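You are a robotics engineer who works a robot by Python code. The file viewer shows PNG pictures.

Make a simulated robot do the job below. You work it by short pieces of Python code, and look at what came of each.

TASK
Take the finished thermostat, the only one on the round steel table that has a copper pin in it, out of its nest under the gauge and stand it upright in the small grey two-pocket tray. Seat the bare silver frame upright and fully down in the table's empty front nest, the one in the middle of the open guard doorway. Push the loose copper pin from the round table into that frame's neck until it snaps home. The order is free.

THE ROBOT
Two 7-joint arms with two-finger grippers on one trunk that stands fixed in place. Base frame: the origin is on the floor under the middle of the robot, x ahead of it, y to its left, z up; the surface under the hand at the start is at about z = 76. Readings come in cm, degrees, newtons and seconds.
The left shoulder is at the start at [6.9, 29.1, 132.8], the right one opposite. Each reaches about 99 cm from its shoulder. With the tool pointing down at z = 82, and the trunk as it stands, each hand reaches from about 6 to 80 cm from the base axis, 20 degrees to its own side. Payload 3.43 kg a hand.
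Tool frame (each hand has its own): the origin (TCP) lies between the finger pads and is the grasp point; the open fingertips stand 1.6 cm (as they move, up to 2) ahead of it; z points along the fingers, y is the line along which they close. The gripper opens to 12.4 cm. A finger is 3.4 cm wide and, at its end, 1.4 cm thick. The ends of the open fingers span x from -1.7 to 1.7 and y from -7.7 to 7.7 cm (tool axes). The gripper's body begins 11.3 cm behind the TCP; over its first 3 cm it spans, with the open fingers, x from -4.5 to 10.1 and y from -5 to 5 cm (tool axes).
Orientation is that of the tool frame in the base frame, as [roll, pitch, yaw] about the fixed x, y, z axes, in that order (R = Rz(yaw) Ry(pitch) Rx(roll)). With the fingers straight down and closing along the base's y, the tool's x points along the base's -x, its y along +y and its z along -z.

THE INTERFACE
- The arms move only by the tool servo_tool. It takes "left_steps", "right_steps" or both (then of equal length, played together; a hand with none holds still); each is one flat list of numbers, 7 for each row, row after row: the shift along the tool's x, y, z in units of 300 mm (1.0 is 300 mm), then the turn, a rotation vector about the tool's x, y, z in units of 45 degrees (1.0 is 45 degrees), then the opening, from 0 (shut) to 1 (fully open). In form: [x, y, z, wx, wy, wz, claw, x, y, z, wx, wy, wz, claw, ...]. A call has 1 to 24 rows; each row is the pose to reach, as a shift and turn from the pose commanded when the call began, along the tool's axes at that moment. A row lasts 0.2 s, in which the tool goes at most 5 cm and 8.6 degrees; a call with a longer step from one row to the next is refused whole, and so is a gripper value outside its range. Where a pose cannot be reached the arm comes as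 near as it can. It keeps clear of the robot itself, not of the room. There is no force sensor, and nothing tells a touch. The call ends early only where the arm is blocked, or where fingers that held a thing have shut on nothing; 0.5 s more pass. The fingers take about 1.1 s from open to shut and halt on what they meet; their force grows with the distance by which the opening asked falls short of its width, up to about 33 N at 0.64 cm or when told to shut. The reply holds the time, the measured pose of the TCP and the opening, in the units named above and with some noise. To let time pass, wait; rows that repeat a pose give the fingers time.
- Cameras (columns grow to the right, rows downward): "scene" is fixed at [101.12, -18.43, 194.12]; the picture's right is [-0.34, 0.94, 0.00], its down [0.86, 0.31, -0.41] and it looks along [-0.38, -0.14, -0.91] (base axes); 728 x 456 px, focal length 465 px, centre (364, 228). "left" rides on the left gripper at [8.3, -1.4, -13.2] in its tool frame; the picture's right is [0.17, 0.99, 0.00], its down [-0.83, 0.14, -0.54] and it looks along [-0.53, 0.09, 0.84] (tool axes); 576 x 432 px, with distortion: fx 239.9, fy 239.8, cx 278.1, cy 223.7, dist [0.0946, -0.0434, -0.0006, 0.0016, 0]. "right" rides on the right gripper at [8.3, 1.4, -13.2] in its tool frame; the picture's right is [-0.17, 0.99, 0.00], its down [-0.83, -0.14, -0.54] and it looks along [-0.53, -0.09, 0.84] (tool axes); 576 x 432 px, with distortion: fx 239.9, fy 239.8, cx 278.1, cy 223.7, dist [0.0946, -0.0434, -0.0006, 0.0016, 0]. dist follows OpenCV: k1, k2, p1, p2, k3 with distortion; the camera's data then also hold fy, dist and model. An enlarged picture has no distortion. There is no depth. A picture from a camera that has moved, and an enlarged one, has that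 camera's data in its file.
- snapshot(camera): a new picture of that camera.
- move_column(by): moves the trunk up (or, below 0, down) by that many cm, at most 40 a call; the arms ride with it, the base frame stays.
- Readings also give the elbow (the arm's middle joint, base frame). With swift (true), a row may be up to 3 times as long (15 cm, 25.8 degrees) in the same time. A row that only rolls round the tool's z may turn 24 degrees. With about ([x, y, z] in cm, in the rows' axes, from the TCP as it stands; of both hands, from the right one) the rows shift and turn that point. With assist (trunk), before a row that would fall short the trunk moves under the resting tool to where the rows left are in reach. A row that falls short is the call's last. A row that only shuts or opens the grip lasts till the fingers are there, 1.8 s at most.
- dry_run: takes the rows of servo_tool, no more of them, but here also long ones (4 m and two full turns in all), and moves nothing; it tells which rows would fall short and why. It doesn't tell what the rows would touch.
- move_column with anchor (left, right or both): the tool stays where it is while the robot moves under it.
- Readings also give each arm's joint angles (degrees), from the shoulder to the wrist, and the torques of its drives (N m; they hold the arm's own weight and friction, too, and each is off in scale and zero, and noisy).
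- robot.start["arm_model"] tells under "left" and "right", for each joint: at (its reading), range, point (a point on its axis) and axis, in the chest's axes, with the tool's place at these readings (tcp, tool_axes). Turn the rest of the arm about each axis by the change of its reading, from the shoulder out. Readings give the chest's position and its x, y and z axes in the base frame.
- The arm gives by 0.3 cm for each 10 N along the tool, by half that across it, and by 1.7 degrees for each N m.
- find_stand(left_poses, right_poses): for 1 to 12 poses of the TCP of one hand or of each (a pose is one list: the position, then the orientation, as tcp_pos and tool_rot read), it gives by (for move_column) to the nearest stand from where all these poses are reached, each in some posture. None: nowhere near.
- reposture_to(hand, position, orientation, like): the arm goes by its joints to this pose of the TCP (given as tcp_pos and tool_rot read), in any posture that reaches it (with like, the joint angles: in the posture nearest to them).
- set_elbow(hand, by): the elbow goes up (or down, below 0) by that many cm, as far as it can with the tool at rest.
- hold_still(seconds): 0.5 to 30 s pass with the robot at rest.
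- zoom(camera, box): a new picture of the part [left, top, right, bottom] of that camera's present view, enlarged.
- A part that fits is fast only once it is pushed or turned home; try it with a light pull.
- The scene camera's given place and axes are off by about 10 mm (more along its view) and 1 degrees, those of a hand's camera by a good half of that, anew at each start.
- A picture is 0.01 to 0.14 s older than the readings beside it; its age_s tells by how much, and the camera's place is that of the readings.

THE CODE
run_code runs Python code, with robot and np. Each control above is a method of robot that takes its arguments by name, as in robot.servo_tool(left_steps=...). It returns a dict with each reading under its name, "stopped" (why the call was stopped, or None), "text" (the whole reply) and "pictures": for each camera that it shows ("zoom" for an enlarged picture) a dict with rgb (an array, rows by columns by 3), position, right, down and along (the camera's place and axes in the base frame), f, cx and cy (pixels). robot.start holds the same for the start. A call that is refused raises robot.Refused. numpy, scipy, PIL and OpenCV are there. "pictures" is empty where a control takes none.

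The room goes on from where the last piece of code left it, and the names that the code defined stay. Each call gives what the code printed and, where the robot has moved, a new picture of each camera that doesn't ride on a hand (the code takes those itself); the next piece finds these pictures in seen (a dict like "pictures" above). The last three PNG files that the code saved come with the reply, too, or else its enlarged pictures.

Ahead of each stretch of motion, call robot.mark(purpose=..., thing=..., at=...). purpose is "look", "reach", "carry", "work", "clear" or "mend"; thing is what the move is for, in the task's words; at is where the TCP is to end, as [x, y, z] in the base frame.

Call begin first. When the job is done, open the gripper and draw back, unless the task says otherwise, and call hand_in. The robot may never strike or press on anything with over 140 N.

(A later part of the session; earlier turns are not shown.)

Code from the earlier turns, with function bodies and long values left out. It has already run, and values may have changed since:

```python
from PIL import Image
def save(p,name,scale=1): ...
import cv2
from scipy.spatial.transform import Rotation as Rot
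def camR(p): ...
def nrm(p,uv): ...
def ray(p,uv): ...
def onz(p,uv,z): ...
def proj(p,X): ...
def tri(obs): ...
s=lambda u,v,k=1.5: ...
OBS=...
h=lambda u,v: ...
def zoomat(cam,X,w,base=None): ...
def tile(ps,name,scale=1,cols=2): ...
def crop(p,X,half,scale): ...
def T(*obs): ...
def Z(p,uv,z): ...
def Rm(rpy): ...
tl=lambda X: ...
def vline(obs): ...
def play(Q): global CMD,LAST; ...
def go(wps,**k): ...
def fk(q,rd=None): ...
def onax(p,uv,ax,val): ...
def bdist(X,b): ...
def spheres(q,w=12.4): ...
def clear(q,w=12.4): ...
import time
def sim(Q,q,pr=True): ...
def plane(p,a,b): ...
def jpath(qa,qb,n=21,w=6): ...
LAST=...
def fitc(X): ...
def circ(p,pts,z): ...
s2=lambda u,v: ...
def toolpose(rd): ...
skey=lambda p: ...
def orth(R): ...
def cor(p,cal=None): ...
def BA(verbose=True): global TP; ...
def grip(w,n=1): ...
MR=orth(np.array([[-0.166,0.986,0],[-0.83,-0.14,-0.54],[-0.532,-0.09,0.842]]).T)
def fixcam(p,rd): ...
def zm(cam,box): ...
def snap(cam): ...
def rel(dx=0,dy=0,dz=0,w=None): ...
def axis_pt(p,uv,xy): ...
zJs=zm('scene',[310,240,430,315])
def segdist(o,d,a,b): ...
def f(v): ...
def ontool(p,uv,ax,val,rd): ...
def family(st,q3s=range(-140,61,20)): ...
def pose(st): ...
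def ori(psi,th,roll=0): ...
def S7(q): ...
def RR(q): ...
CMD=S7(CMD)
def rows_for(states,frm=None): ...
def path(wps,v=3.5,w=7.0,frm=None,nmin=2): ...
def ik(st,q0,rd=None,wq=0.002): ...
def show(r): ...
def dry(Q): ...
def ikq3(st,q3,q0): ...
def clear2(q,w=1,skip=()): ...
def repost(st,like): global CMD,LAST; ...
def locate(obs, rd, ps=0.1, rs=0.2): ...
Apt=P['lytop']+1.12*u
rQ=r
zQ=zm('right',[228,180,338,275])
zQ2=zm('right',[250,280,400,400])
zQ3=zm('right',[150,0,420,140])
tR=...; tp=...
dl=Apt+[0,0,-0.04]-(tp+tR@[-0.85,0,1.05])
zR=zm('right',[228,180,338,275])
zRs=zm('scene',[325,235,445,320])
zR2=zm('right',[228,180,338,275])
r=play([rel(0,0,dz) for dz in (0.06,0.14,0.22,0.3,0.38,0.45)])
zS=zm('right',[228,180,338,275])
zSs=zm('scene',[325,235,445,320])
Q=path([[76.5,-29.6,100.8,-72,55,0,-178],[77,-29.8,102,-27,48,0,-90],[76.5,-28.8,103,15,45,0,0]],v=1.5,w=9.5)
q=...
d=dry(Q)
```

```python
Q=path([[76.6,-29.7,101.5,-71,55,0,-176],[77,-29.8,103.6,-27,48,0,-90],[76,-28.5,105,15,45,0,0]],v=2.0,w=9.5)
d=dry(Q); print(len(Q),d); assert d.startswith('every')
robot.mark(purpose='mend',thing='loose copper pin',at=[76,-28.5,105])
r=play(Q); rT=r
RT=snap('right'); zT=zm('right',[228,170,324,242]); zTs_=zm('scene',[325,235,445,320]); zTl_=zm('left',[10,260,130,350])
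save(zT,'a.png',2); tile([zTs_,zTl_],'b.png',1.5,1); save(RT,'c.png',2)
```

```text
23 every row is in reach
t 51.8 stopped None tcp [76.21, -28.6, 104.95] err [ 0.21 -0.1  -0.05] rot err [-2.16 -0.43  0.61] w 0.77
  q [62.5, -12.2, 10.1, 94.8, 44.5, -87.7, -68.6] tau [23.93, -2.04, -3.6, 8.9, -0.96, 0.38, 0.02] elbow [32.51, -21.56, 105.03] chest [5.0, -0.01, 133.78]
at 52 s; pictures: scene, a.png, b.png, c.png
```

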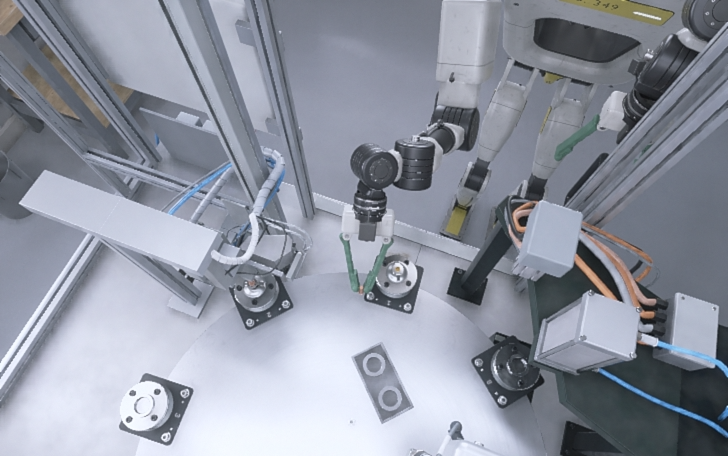

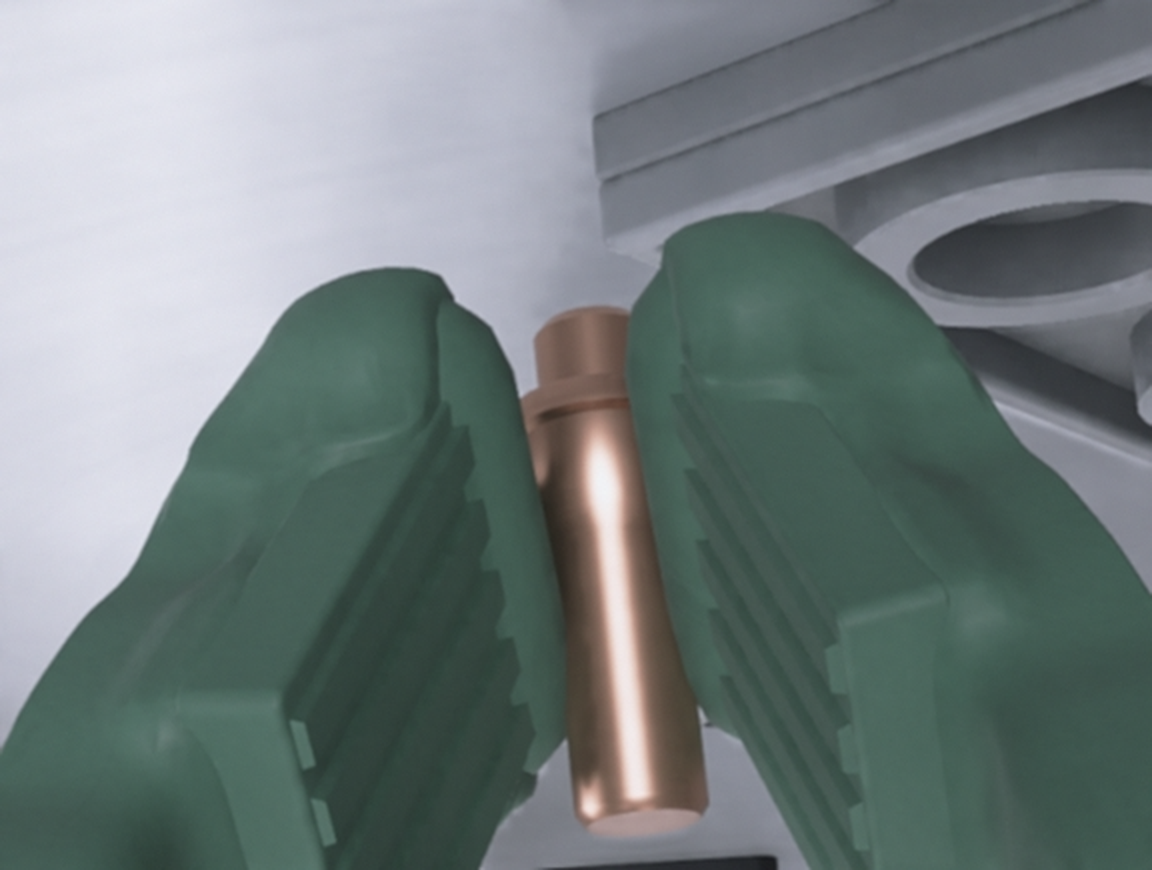

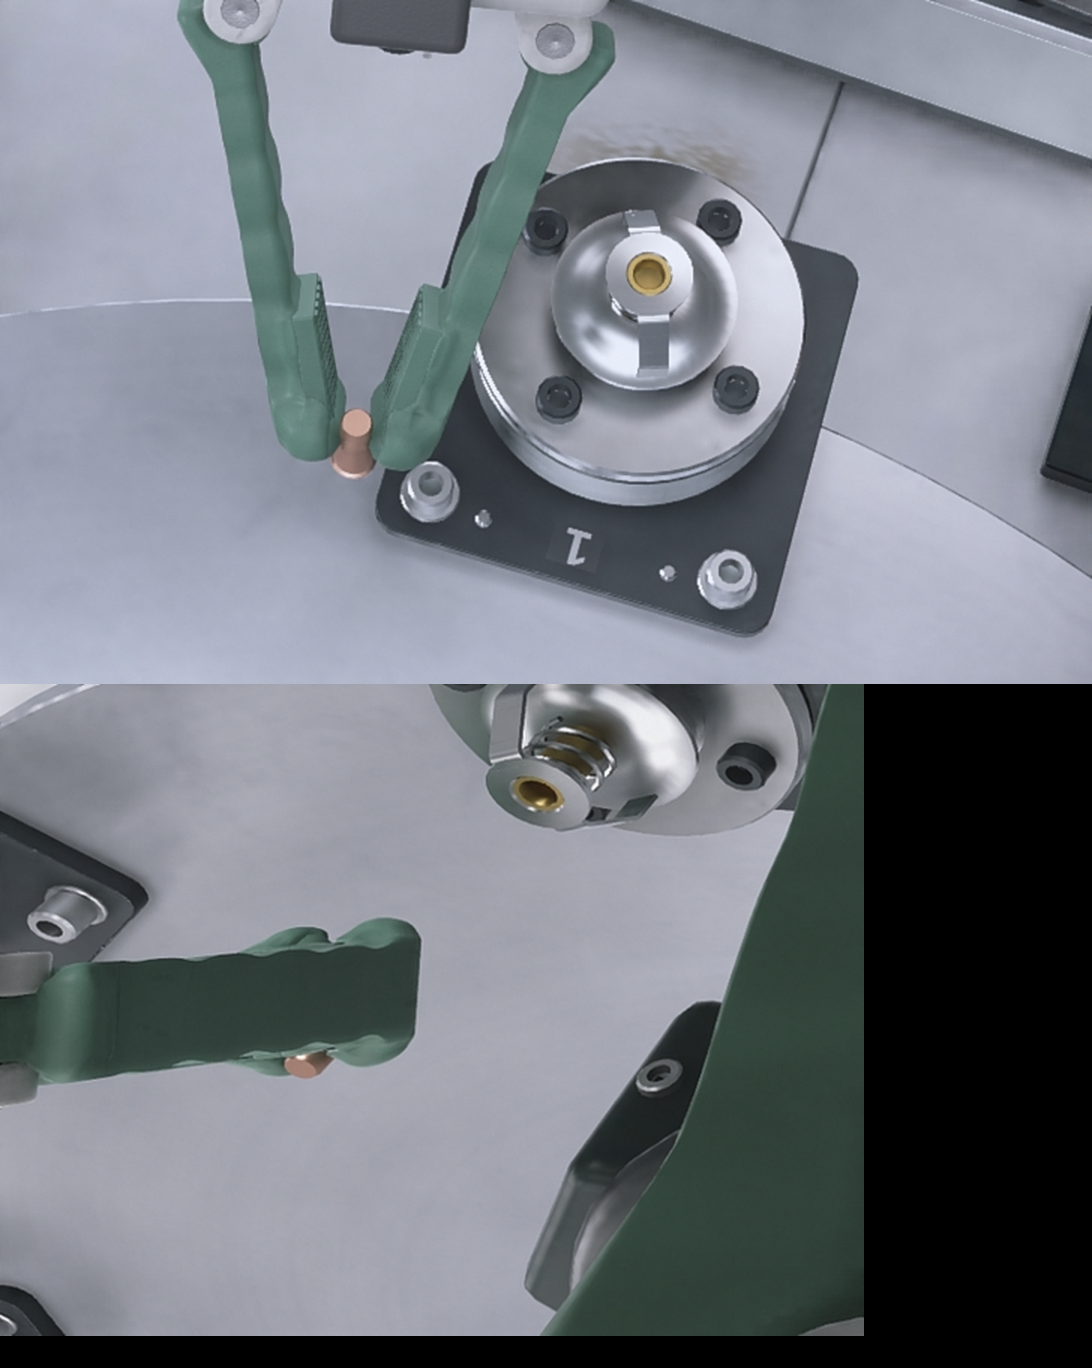

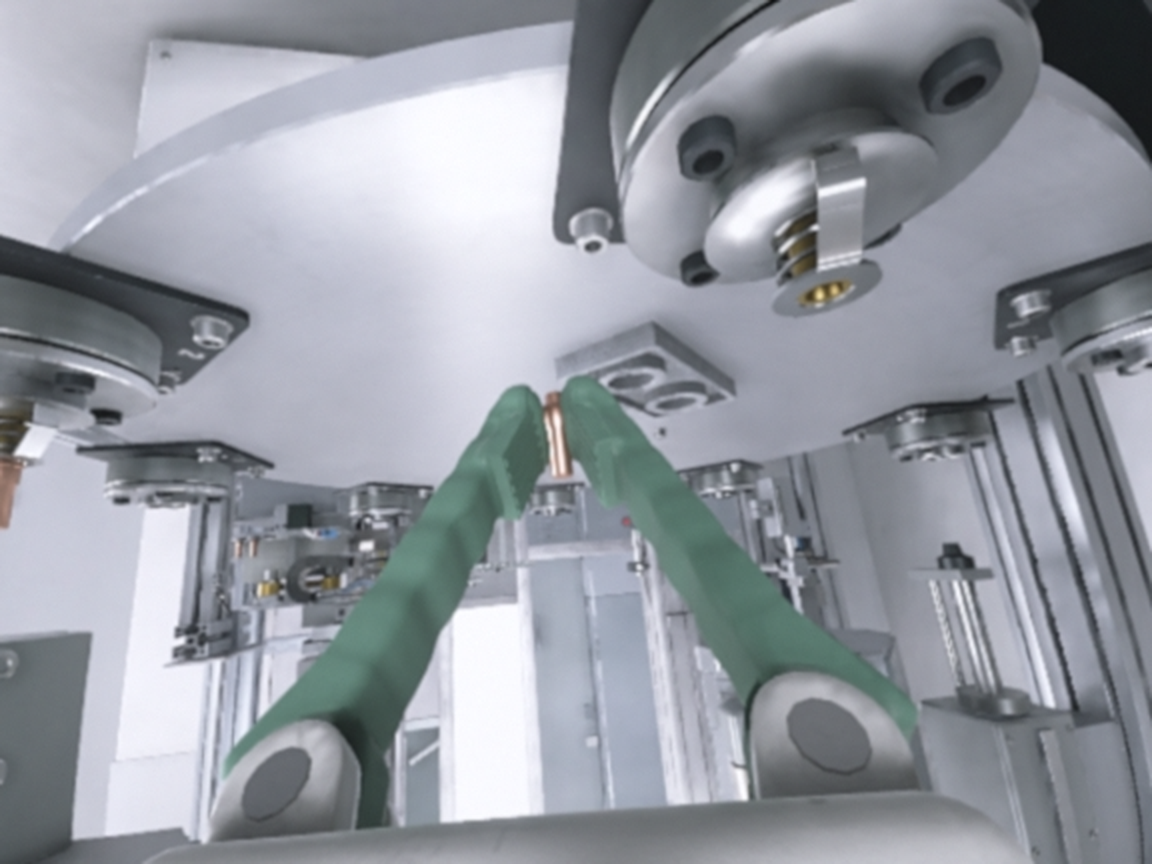

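```python
zT=zm('right',[228,170,324,242]); zT2=zm('right',[270,10,530,190]); zT3=zm('right',[0,130,160,280]); zTs_=zm('scene',[315,245,435,320])
print(zT['orig']['position'],zT['position'],np.degrees(Rot.from_matrix(orth(camR(zT['orig']))@(RR(CMD)@MR).T).as_rotvec()))
cT=crop(zTs_,[77.3,-28.2,104.5],50,8)
save(zT,'a.png',2); tile([zT2,zT3],'b.png',1.5,1); save(cT,'c.png')
```

```text
[ 61.09 -31.38 108.39] [ 61.16 -31.21 108.4 ] [-2.18 -0.2   0.59]
at 52 s; pictures: a.png, b.png, c.png
```

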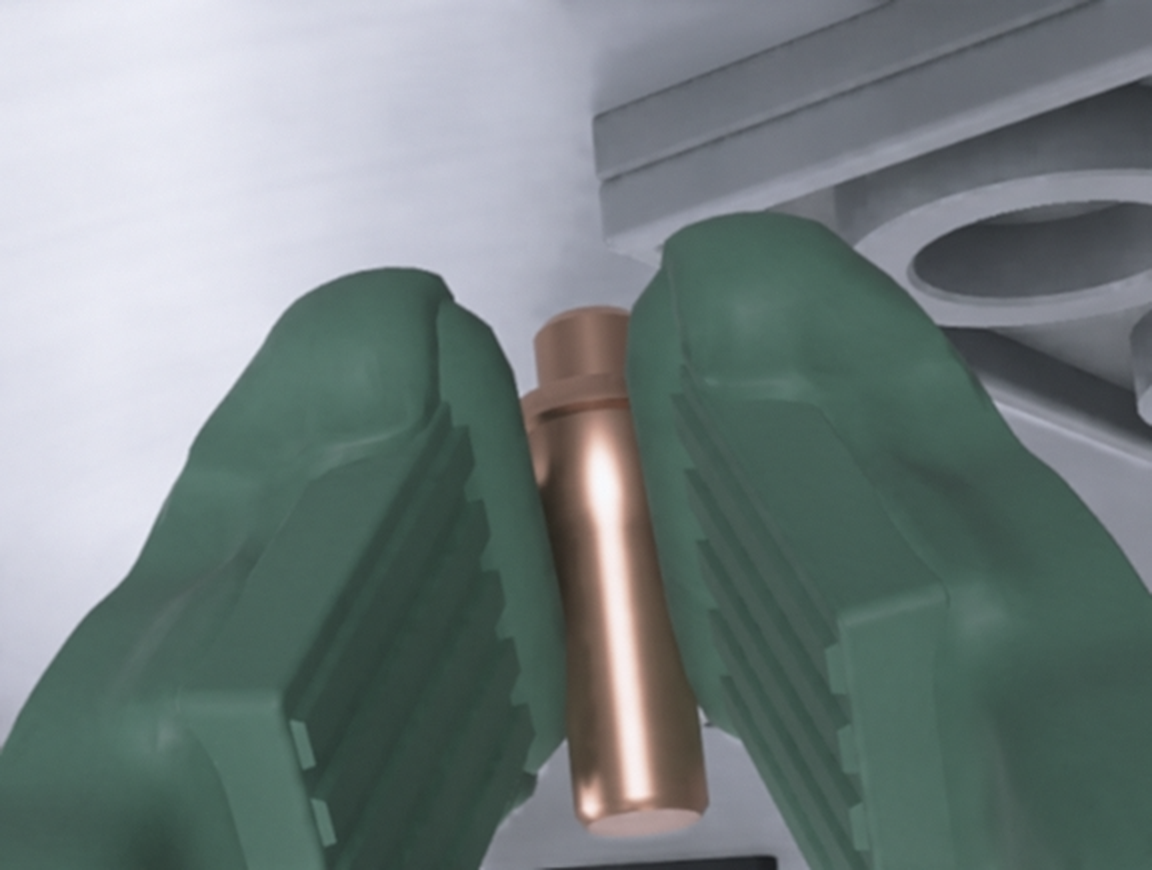

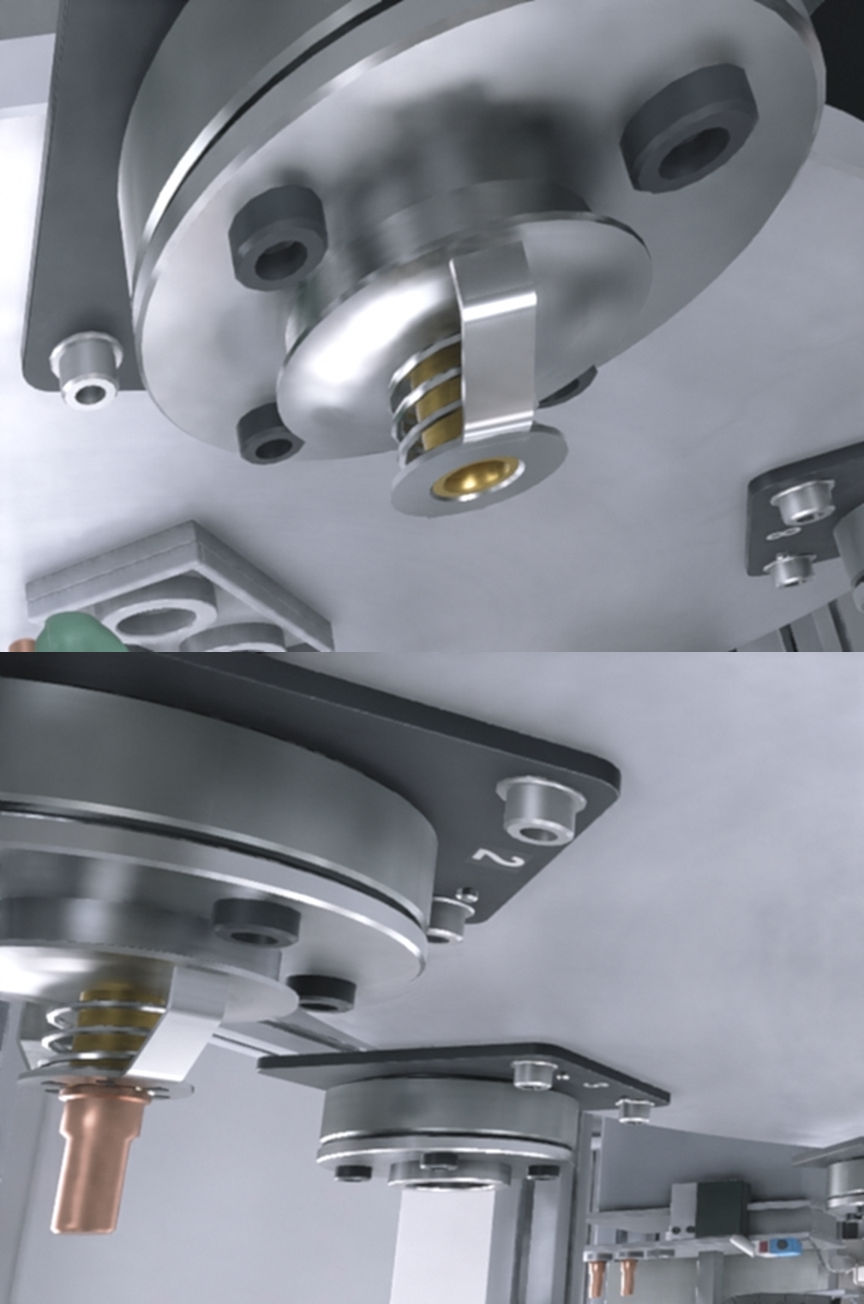

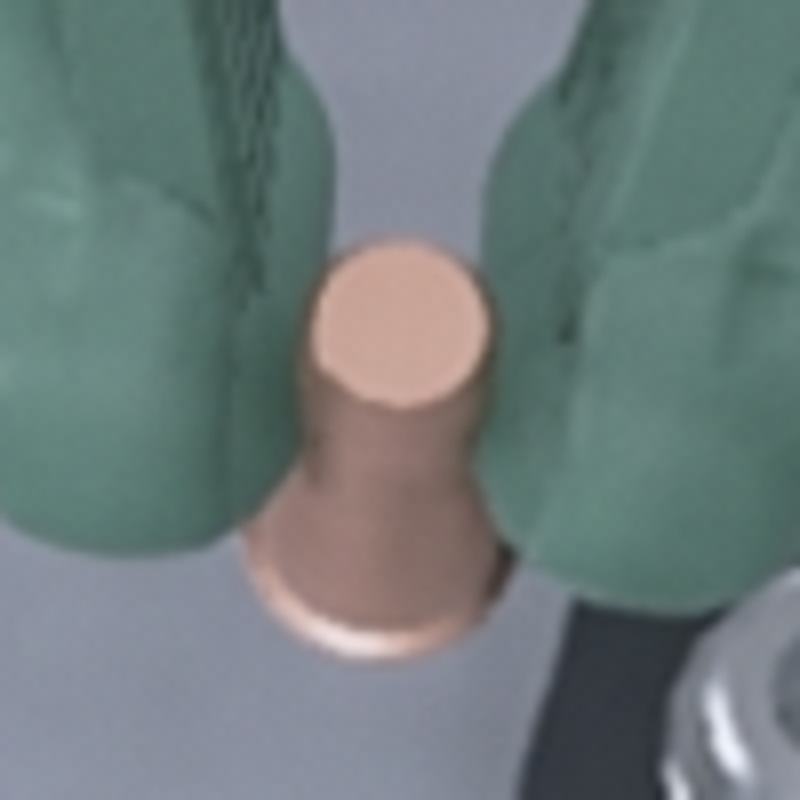

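```python
new=[(zT2,s(281,263),'n1a'),(zT2,s(694,155),'n1b'),(zT2,s(274,449),'n1d'),(zT2,s(90,396),'n1p1'),(zT2,s(478,478),'hole'),(zT2,s(813,515),'n8p1'),(zT3,s2(538,836),'n2p1'),(zT3,s2(255,940),'n2s1'),(zT3,s2(320,1007),'n2s2'),(zT3,s2(84,1232),'Tpin'),(zT3,s2(448,1186),'n3ring')]
for p,uv,k in new: OBS[k].append((p,uv))
P=BA(['hole','Tpin','Tneck','n1a','n1b'])
tp,tR=locate(new,rT)
top,e1=T((zT,h(644,822)),(cT,(401,327))); col,e2=T((zT,h(600,412)),(cT,(378,525))); print(top,e1,col,e2,np.linalg.norm(top-col))
ax=(col-top)/np.linalg.norm(col-top); print('tilt deg',np.degrees(ax[:2]),'tool',tR.T@(top-tp),tR.T@ax, 'bot',tR.T@(top+3.2*ax-tp), proj(cor(zT),top+3.2*ax)*2)
for psi in (15,5,-5):
    tg=np.array([0,0,106.3,psi,45,0,0]); b=RR(tg)@(tR.T@(top+3.2*ax-tp)); tg[:2]=P['hole'][:2]-b[:2]; print(b)
    Q=path([[73,-26,107,(psi+15)/2,45,0,0],tg],v=1.5); print(psi,dry(Q)); q=np.array(LAST['right_joint angles'])
    for st in Q[::3]:
        q,e=ik(st,q); print(st.round(0),q.round(0),fk(q)[2][3].round(0),round(e,2),clear2(q))
```

```text
scene [-0.13 -0.07 -0.72 -0.58  0.39 -2.8 ] [0.11 0.09 0.04 0.15 0.2  0.09]
left [ 0.04 -0.06  0.25  0.44 -0.15 -0.44] [0.13 0.12 0.09 0.09 0.09 0.19]
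right [ 0.33  0.07  0.07 -0.    0.31 -0.76] [0.04 0.04 0.04 0.01 0.03 0.03]
stations [[ 0.08  0.01  0.01 -0.   -0.01  0.01]
 [-0.03  0.07  0.08  0.02  0.01 -0.  ]
 [-0.05  0.01  0.05 -0.    0.   -0.  ]
 [-0.02  0.07  0.    0.09  0.01  0.01]
 [ 0.01 -0.06 -0.02 -0.08 -0.01 -0.  ]
 [ 0.   -0.08  0.03 -0.04 -0.02 -0.01]
 [-0.04  0.02  0.01  0.02  0.04  0.01]
 [-0.02  0.01  0.02  0.01  0.02  0.01]
 [-0.02  0.02 -0.03  0.02 -0.02 -0.02]
 [ 0.05 -0.02 -0.09 -0.03 -0.04 -0.02]
 [ 0.04 -0.02 -0.01  0.01  0.03 -0.  ]
 [ 0.01  0.04 -0.    0.03 -0.    0.  ]
 [ 0.01 -0.09 -0.07 -0.05 -0.02  0.02]]
pads [[ 1.21  3.26 -2.16]
 [ 1.21  2.69 -2.16]
 [ 1.21  5.58 -2.31]
 [ 1.21  1.87 -2.34]]
tool res [1.2 0.3 0.3 0.6 0.7 0.8 0.2 0.4 0.2 0.6 0.8 0.7 1.1 0.2 1.1 0.3 0.8 0.8 0.4 0.4 0.3 0.5 0.9 1. ]
n1a [ 69.01 -25.92 100.58] [0.02 0.02 0.04] [2.9 0.6 1.1 0.6 0.4 0.6 0.5 1.  0.7 1.8 0.9 0.8]
n1b [ 67.09 -21.59 100.56] [0.02 0.02 0.04] [0.9 3.8 0.3 0.8 1.  1.  0.5 1.9 0.6]
Tpin [ 83.89 -50.18 105.77] [0.08 0.07 0.05] [1.3 0.9 1.4 1.2]
Tneck [ 83.81 -50.18 102.99] [0.04 0.04 0.06] [1.4 3.7 1.7]
hole [ 70.14 -22.73 103.04] [0.02 0.02 0.04] [1.3 0.5 1.  0.5 0.8 0.9]
located [ 76.18 -28.57 104.94] reading [76.21, -28.6, 104.95] cmd [ 76.  -28.5 105. ] rot [-2.17 -0.54  0.61] res 1.6
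[ 77.43 -28.18 106.  ] [0.01 0.01] [ 77.54 -28.23 103.37] [0. 0.] 2.635272916188625
tilt deg [ 2.43 -1.11] tool [-1.68  0.01  0.17] [0.68 0.01 0.73] bot [0.5  0.04 2.51] [590.74 328.16]
[ 1.37  0.4  -2.13]
15 every row is in reach
[ 76. -28. 105.  15.  45.   0.   0.] [ 62. -12.  10.  96.  46. -89. -68.] [ 32. -21. 105.] 0.0 frame 2.2 nest1 2.9 gauge 6.3
[ 73. -26. 107.  15.  45.   0.   0.] [ 59.  -7.  -1. 103.  48. -95. -59.] [ 31. -24. 103.] 0.0 frame 2.0 nest1 4.5 table 9.0
[ 69. -23. 106.  15.  45.   0.   0.] [ 54.  -3.  -9. 110.  49. -97. -52.] [ 28. -27. 101.] 0.0 frame 1.5 nest1 4.0 table 8.5
[ 1.41  0.16 -2.13]
5 every row is in reach
[ 76. -28. 105.  14.  45.   0.   0.] [ 62. -12.  10.  96.  46. -89. -67.] [ 32. -22. 105.] 0.0 frame 2.2 nest1 2.9 gauge 6.3
[ 73. -26. 107.  10.  45.   0.   0.] [ 59.  -4.  -6. 102.  52. -93. -54.] [ 31. -26. 103.] 0.0 frame 2.0 nest1 4.5 table 9.0
[ 70. -24. 107.   6.  45.   0.   0.] [ 56.   6. -22. 109.  55. -95. -37.] [ 29. -32. 102.] 0.0 frame 1.7 nest1 4.2 g1 8.7
[ 1.42 -0.09 -2.13]
-5 every row is in reach
[ 76. -28. 105.  14.  45.   0.   0.] [ 62. -12.   9.  96.  46. -89. -67.] [ 32. -22. 105.] 0.0 frame 2.2 nest1 2.9 gauge 6.4
[ 73. -26. 107.   5.  45.   0.   0.] [ 59.   0. -13. 102.  56. -92. -46.] [ 31. -29. 103.] 0.0 frame 2.0 nest1 4.5 g1 8.4
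[ 70. -24. 107.  -3.  45.   0.   0.] [ 62.  16. -38. 108.  59. -97. -17.] [ 31. -38. 104.] 0.0 frame 1.7 nest1 4.2 g1 7.8
at 52 s; pictures: scene
```

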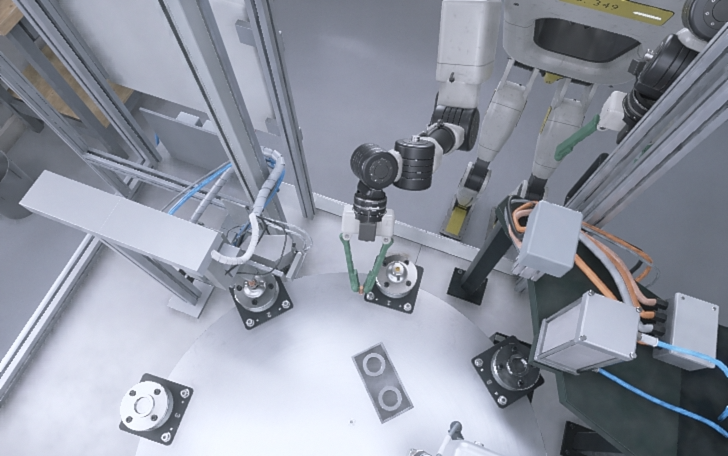

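```python
PTOP=tR.T@(top-tp); PAX=tR.T@ax; PBOT=PTOP+3.2*PAX
tg=np.array([0,0,0,15,47,0,0.]); tg[:3]=P['hole']+[0,0,0.5]-RR(tg)@PBOT; print(tg)
Q=path([[72.8,-26,106.6,15,46,0,0],[69.6,-23.6,106.3,15,47,0,0],tg],v=1.5); d=dry(Q); print(len(Q),d); assert d.startswith('every')
robot.mark(purpose='carry',thing='loose copper pin',at=[float(v) for v in tg[:3]])
r=play(Q); rU=r
def look():
    a=zm('right',[228,155,324,227]); b=zm('right',[195,95,365,250]); c=zm('scene',[340,230,460,305]); d=zm('left',[35,245,131,317])
    cc=crop(c,P['hole']+[0,0,1],60,7); save(a,'a.png',2); tile([b,d],'b.png',1.5,1); save(cc,'c.png'); return a,b,cc,d
zU,zU2,cU,zUl=look()
```

```text
[ 68.84 -23.11 105.72  15.    47.     0.     0.  ]
8 every row is in reach
t 53.8 stopped None tcp [68.84, -23.35, 105.4] err [-0.   -0.24 -0.32] rot err [-1.96 -0.58  0.89] w 0.77
  q [53.5, -0.5, -12.6, 109.8, 50.3, -97.6, -51.1] tau [19.73, -1.32, 0.81, 7.56, -0.65, 0.56, 0.03] elbow [28.23, -28.05, 100.62] chest [5.0, -0.01, 133.78]
at 54 s; pictures: scene, a.png, b.png, c.png
```

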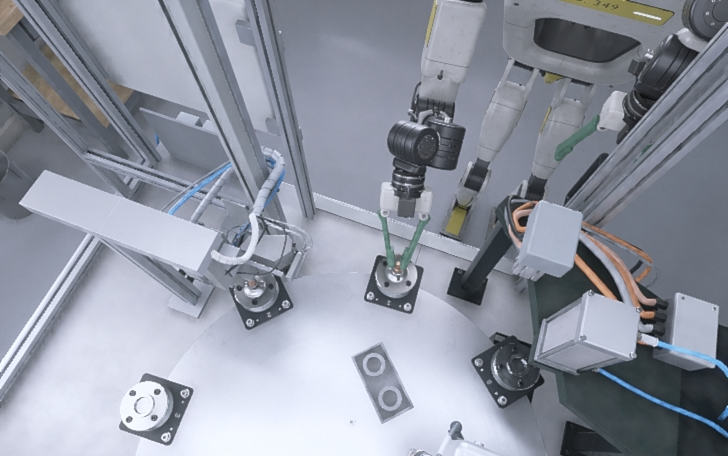

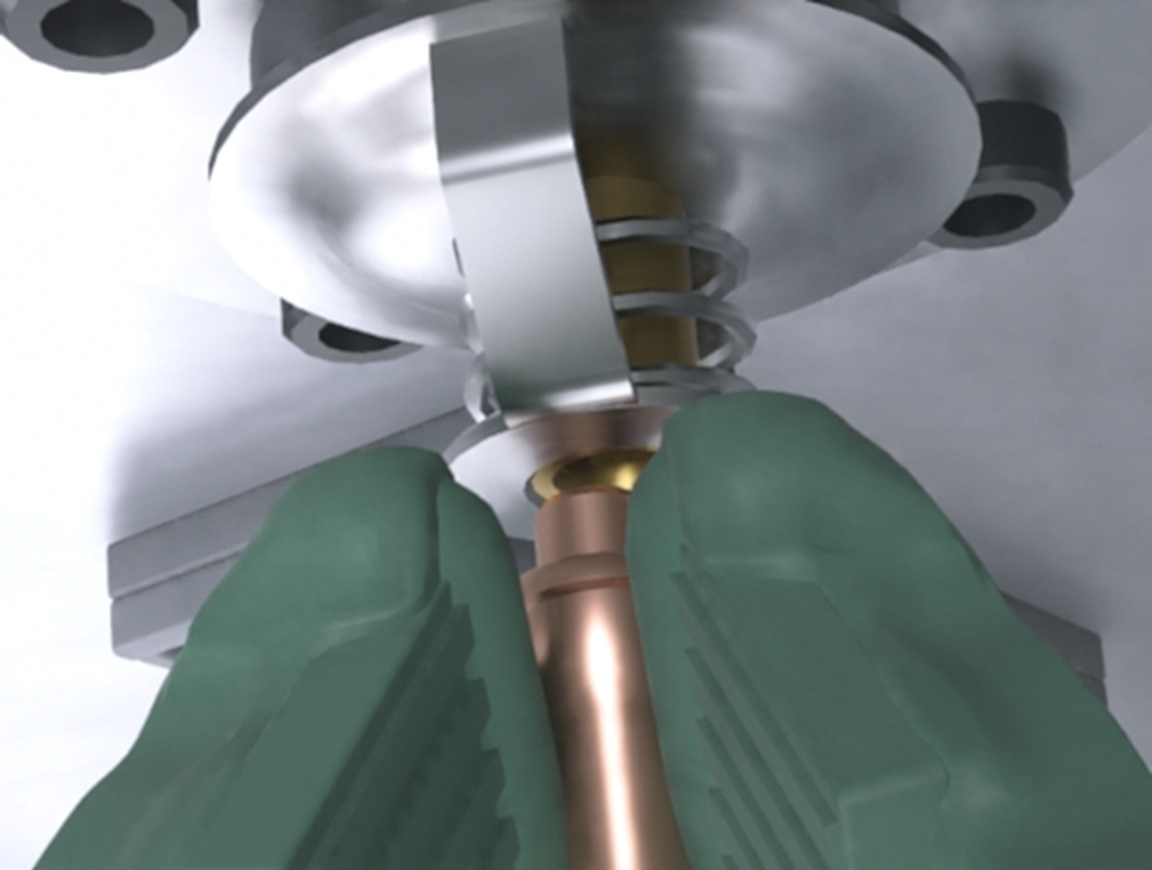

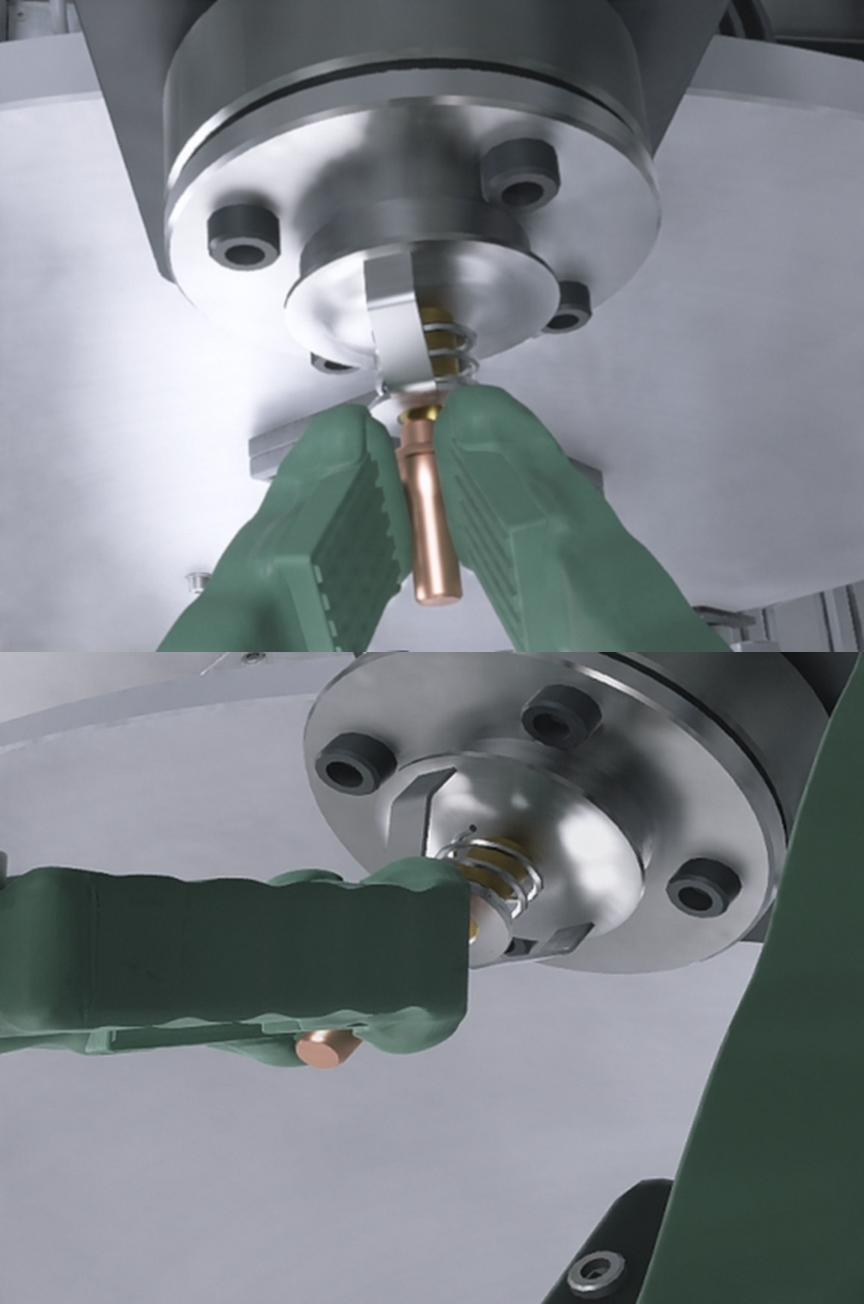

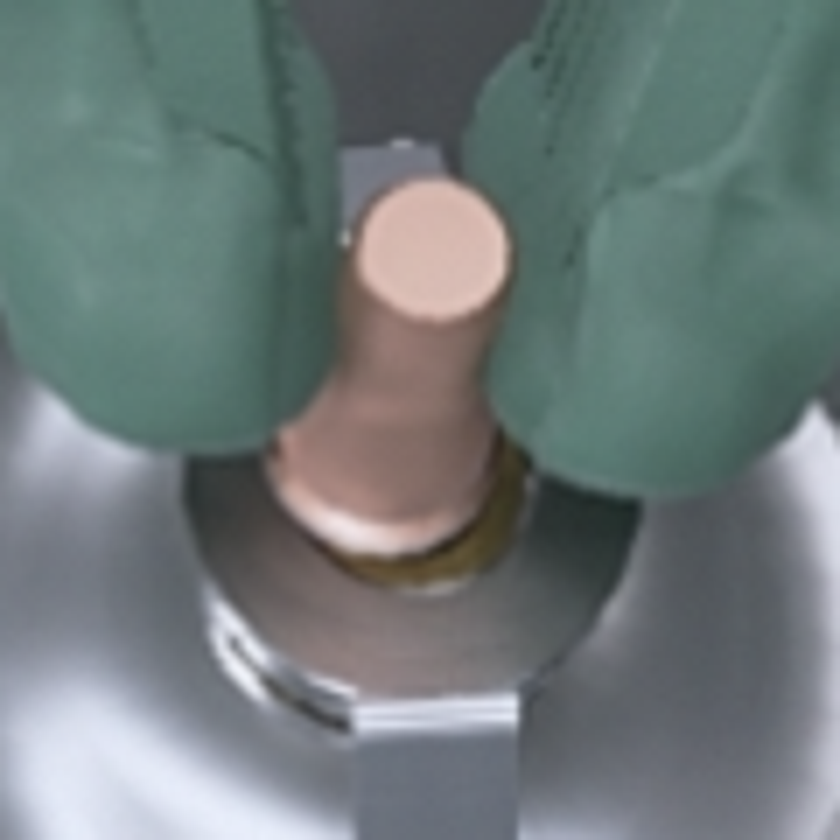

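```python
def state_from(p,R,w):
    z=R[:,2]; psi=np.degrees(np.arctan2(z[1],z[0])); th=np.degrees(np.arcsin(-z[2])); D=ori(psi,th).T@R
    return np.array([*p,psi,th,w,np.degrees(np.arctan2(D[1,0],D[0,0]))])
print(rT['text'][-420:])
CMD=state_from(*toolpose(rU),0); print(CMD)
tp,tR=locate([(zU2,s(244,253),'n1a'),(zU2,s(523,194),'n1b'),(zU,h(989,215),'n1c'),(zU,h(362,337),'n1d'),(zU,h(606,474),'hole')],rU)
zUtop=zm('right',[228,170,324,242]); save(zUtop,'a.png',2)
top,e1=T((zUtop,h(644,822)),(cU,(433,249))); col,e2=T((zU,h(600,592)),(cU,(388,440))); print(top,e1,col,e2,np.linalg.norm(top-col))
ax=(col-top)/np.linalg.norm(col-top); print('tilt',np.degrees(ax[:2]),'bot',top+3.2*ax,'by tool',tp+tR@PBOT,tR@PAX,'hole',P['hole'],Z(cU,(413,477),P['hole'][2]))
print('hole px in hand',proj(cor(zU),P['hole'])*2)
```

```text
9, 44.8, -162.2]
right_width: 0.77
right_joint angles: [62.5, -12.2, 10.1, 94.8, 44.5, -87.7, -68.6]
right_joint torques: [23.93, -2.04, -3.6, 8.9, -0.96, 0.38, 0.02]
right_elbow: [32.51, -21.56, 105.03]
right joints allow a turn about the tool's z of: [20.0, 0.0]
trunk travel left (down, up): [-48.2, 10.9]
chest position: [5.0, -0.01, 133.78]
chest axes: [[0.909, 0.0, -0.4168], [0.0, 1.0, 0.0], [0.4168, 0.0, 0.909]]
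[ 68.84 -23.35 105.4   13.7   46.93   0.    -3.  ]
located [ 68.91 -23.23 105.4 ] reading [68.84, -23.35, 105.4] cmd [ 68.84 -23.35 105.4 ] rot [-0.33  0.    0.17] res 4.2
[ 70.12 -22.85 106.43] [0.01 0.01] [ 70.2  -22.88 103.8 ] [0.01 0.01] 2.638402795138852
tilt [ 1.63 -0.77] bot [ 70.21 -22.89 103.24] by tool [ 70.22 -22.9  103.22] [ 0.01 -0.03 -1.  ] hole [ 70.14 -22.73 103.04] [ 70.07 -22.73 103.04]
hole px in hand [617.99 475.31]
at 54 s; pictures: a.png
```

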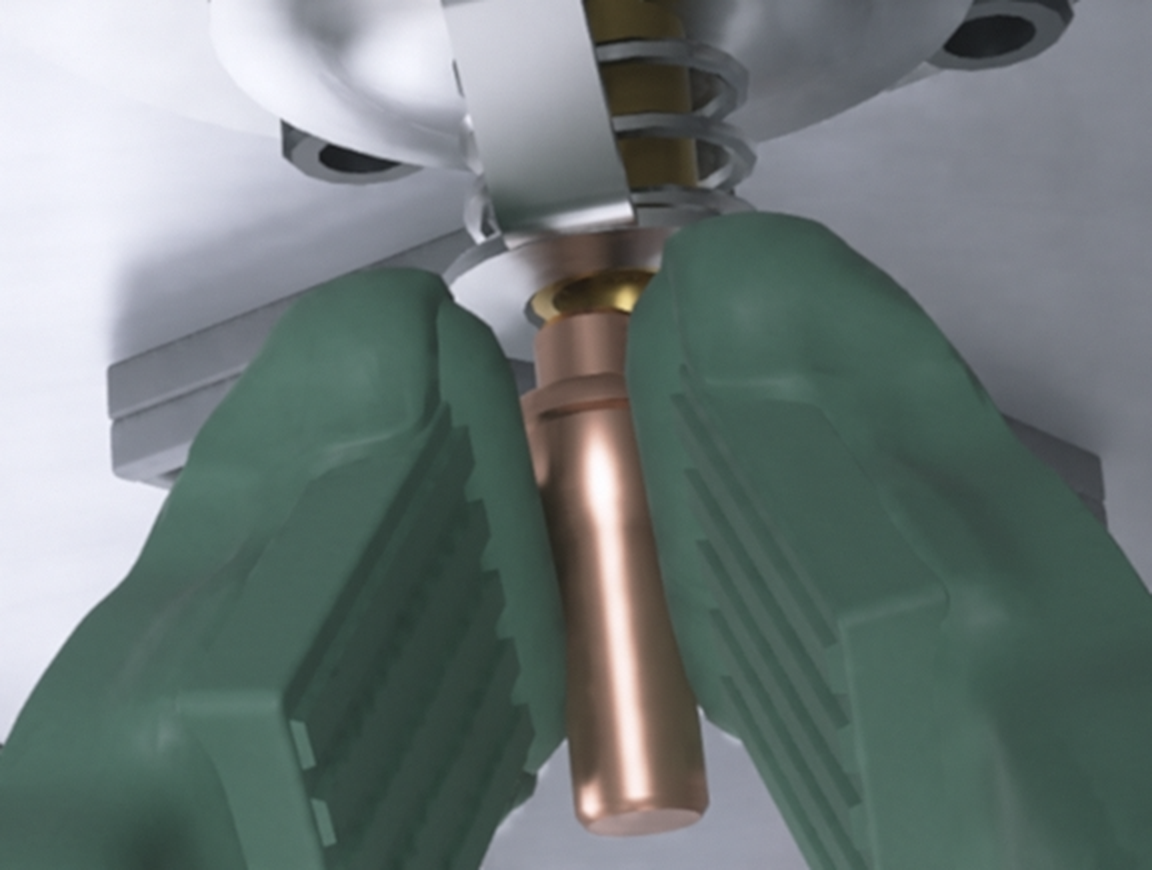

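```python
HS=Z(zJs,h(1065,354),P['hole'][2]); print(HS)
robot.mark(purpose='work',thing='loose copper pin',at=[68.72,-23.19,104.8])
r=play([rel(-.07,.1,-.03),rel(-.11,.16,-.1)]); rV=r
zV,zV2,cV,zVl=look()
```

```text
[ 70.09 -22.74 103.04]
t 54.7 stopped None tcp [68.65, -22.97, 105.35] err [-0.08  0.22  0.05] rot err [ 0.  0. -0.] w 0.77
  q [53.7, 0.4, -14.2, 109.9, 53.3, -97.9, -52.2] tau [19.96, -1.45, 1.57, 8.13, -0.71, 0.68, -0.02] elbow [28.32, -28.7, 100.54] chest [5.0, -0.01, 133.76]
at 55 s; pictures: scene, a.png, b.png, c.png
```

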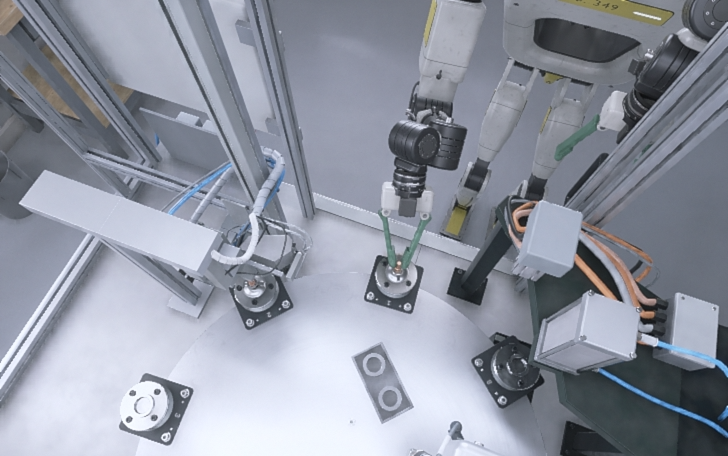

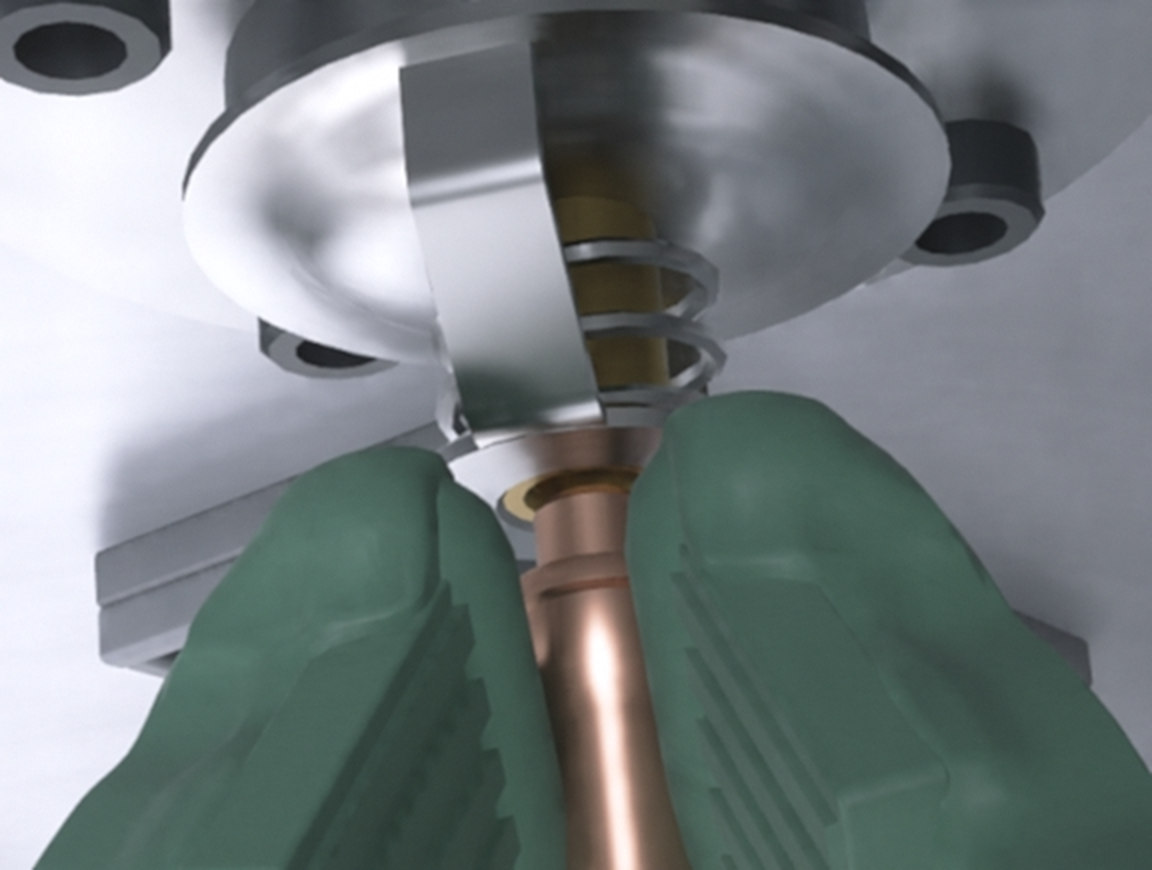

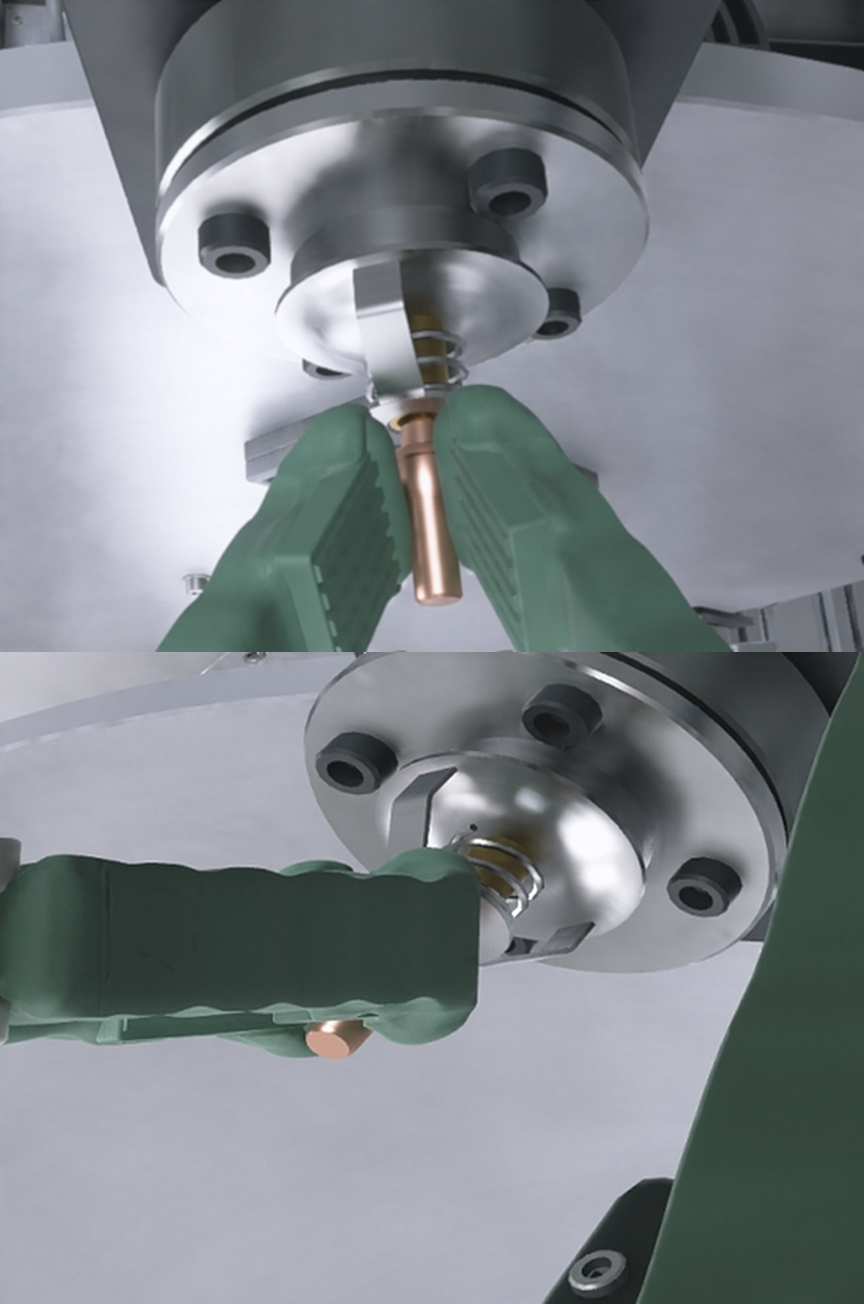

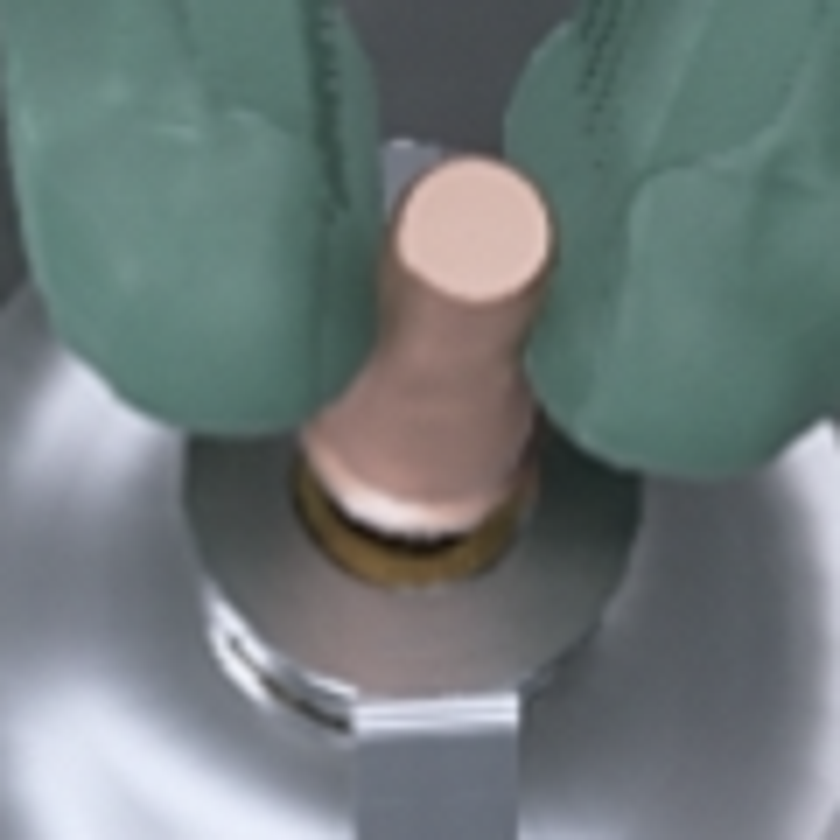

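```python
tp,tR=locate([(zV2,s(235,263),'n1a'),(zV2,s(511,204),'n1b'),(zV,h(961,233),'n1c'),(zV,h(340,353),'n1d'),(zV,h(589,495),'hole')],rV,ps=0.2)
top,e1=T((zV2,s(439,601)),(cV,(474,230))); col,e2=T((zV,h(600,592)),(cV,(422,420))); print(top,e1,col,e2,np.linalg.norm(top-col))
ax=(col-top)/np.linalg.norm(col-top); print('tilt',np.degrees(ax[:2]),'bot',top+3.2*ax,'by tool',tp+tR@PBOT,tR@PAX,'hole',P['hole'],HS)
def ring(p,X,r_,col_,img,scale=1,n=36):
    for a in np.linspace(0,2*np.pi,n,endpoint=False):
        u_,v_=proj(cor(p),np.array(X)+[r_*np.cos(a),r_*np.sin(a),0])*scale; cv2.circle(img,(int(round(u_)),int(round(v_))),2,col_,-1)
im=cV['rgb'].copy(); ring(cV,HS,1.125,(255,0,0),im); ring(cV,HS,0.56,(255,0,0),im); ring(cV,col,0.59,(0,0,255),im); ring(cV,top,0.36,(0,0,255),im); Image.fromarray(im).save('a.png')
```

```text
located [ 68.73 -23.09 105.33] reading [68.65, -22.97, 105.35] cmd [ 68.73 -23.19 105.3 ] rot [-0.15 -0.02  0.09] res 1.4
[ 69.93 -22.71 106.35] [0. 0.] [ 70.01 -22.75 103.73] [0. 0.] 2.6220571379055895
tilt [ 1.77 -0.9 ] bot [ 70.03 -22.76 103.15] by tool [ 70.04 -22.77 103.15] [ 0.01 -0.03 -1.  ] hole [ 70.14 -22.73 103.04] [ 70.09 -22.74 103.04]
at 55 s; pictures: a.png
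```

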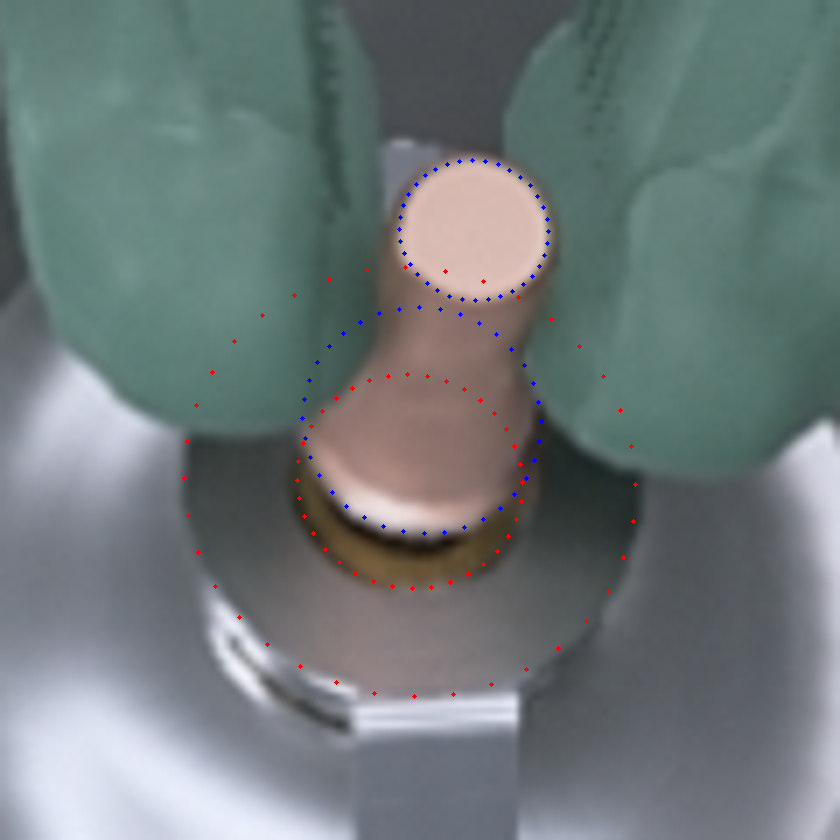

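```python
r=play([rel(.05,.02,-.04),rel(.06,.025,-.12),rel(.06,.025,-.22),rel(.06,.025,-.32),rel(.06,.025,-.40)]); rW=r
zW,zW2,cW,zWl=look()
```

```text
t 55.8 stopped None tcp [68.94, -23.13, 105.03] err [0.15 0.04 0.13] rot err [ 0.  0. -0.] w 0.77
  q [53.4, -0.3, -13.6, 109.5, 53.2, -97.1, -53.0] tau [20.02, -1.39, 1.24, 7.99, -0.65, 0.63, 0.01] elbow [28.29, -28.11, 100.79] chest [5.0, -0.01, 133.75]
at 56 s; pictures: scene, a.png, b.png, c.png
```

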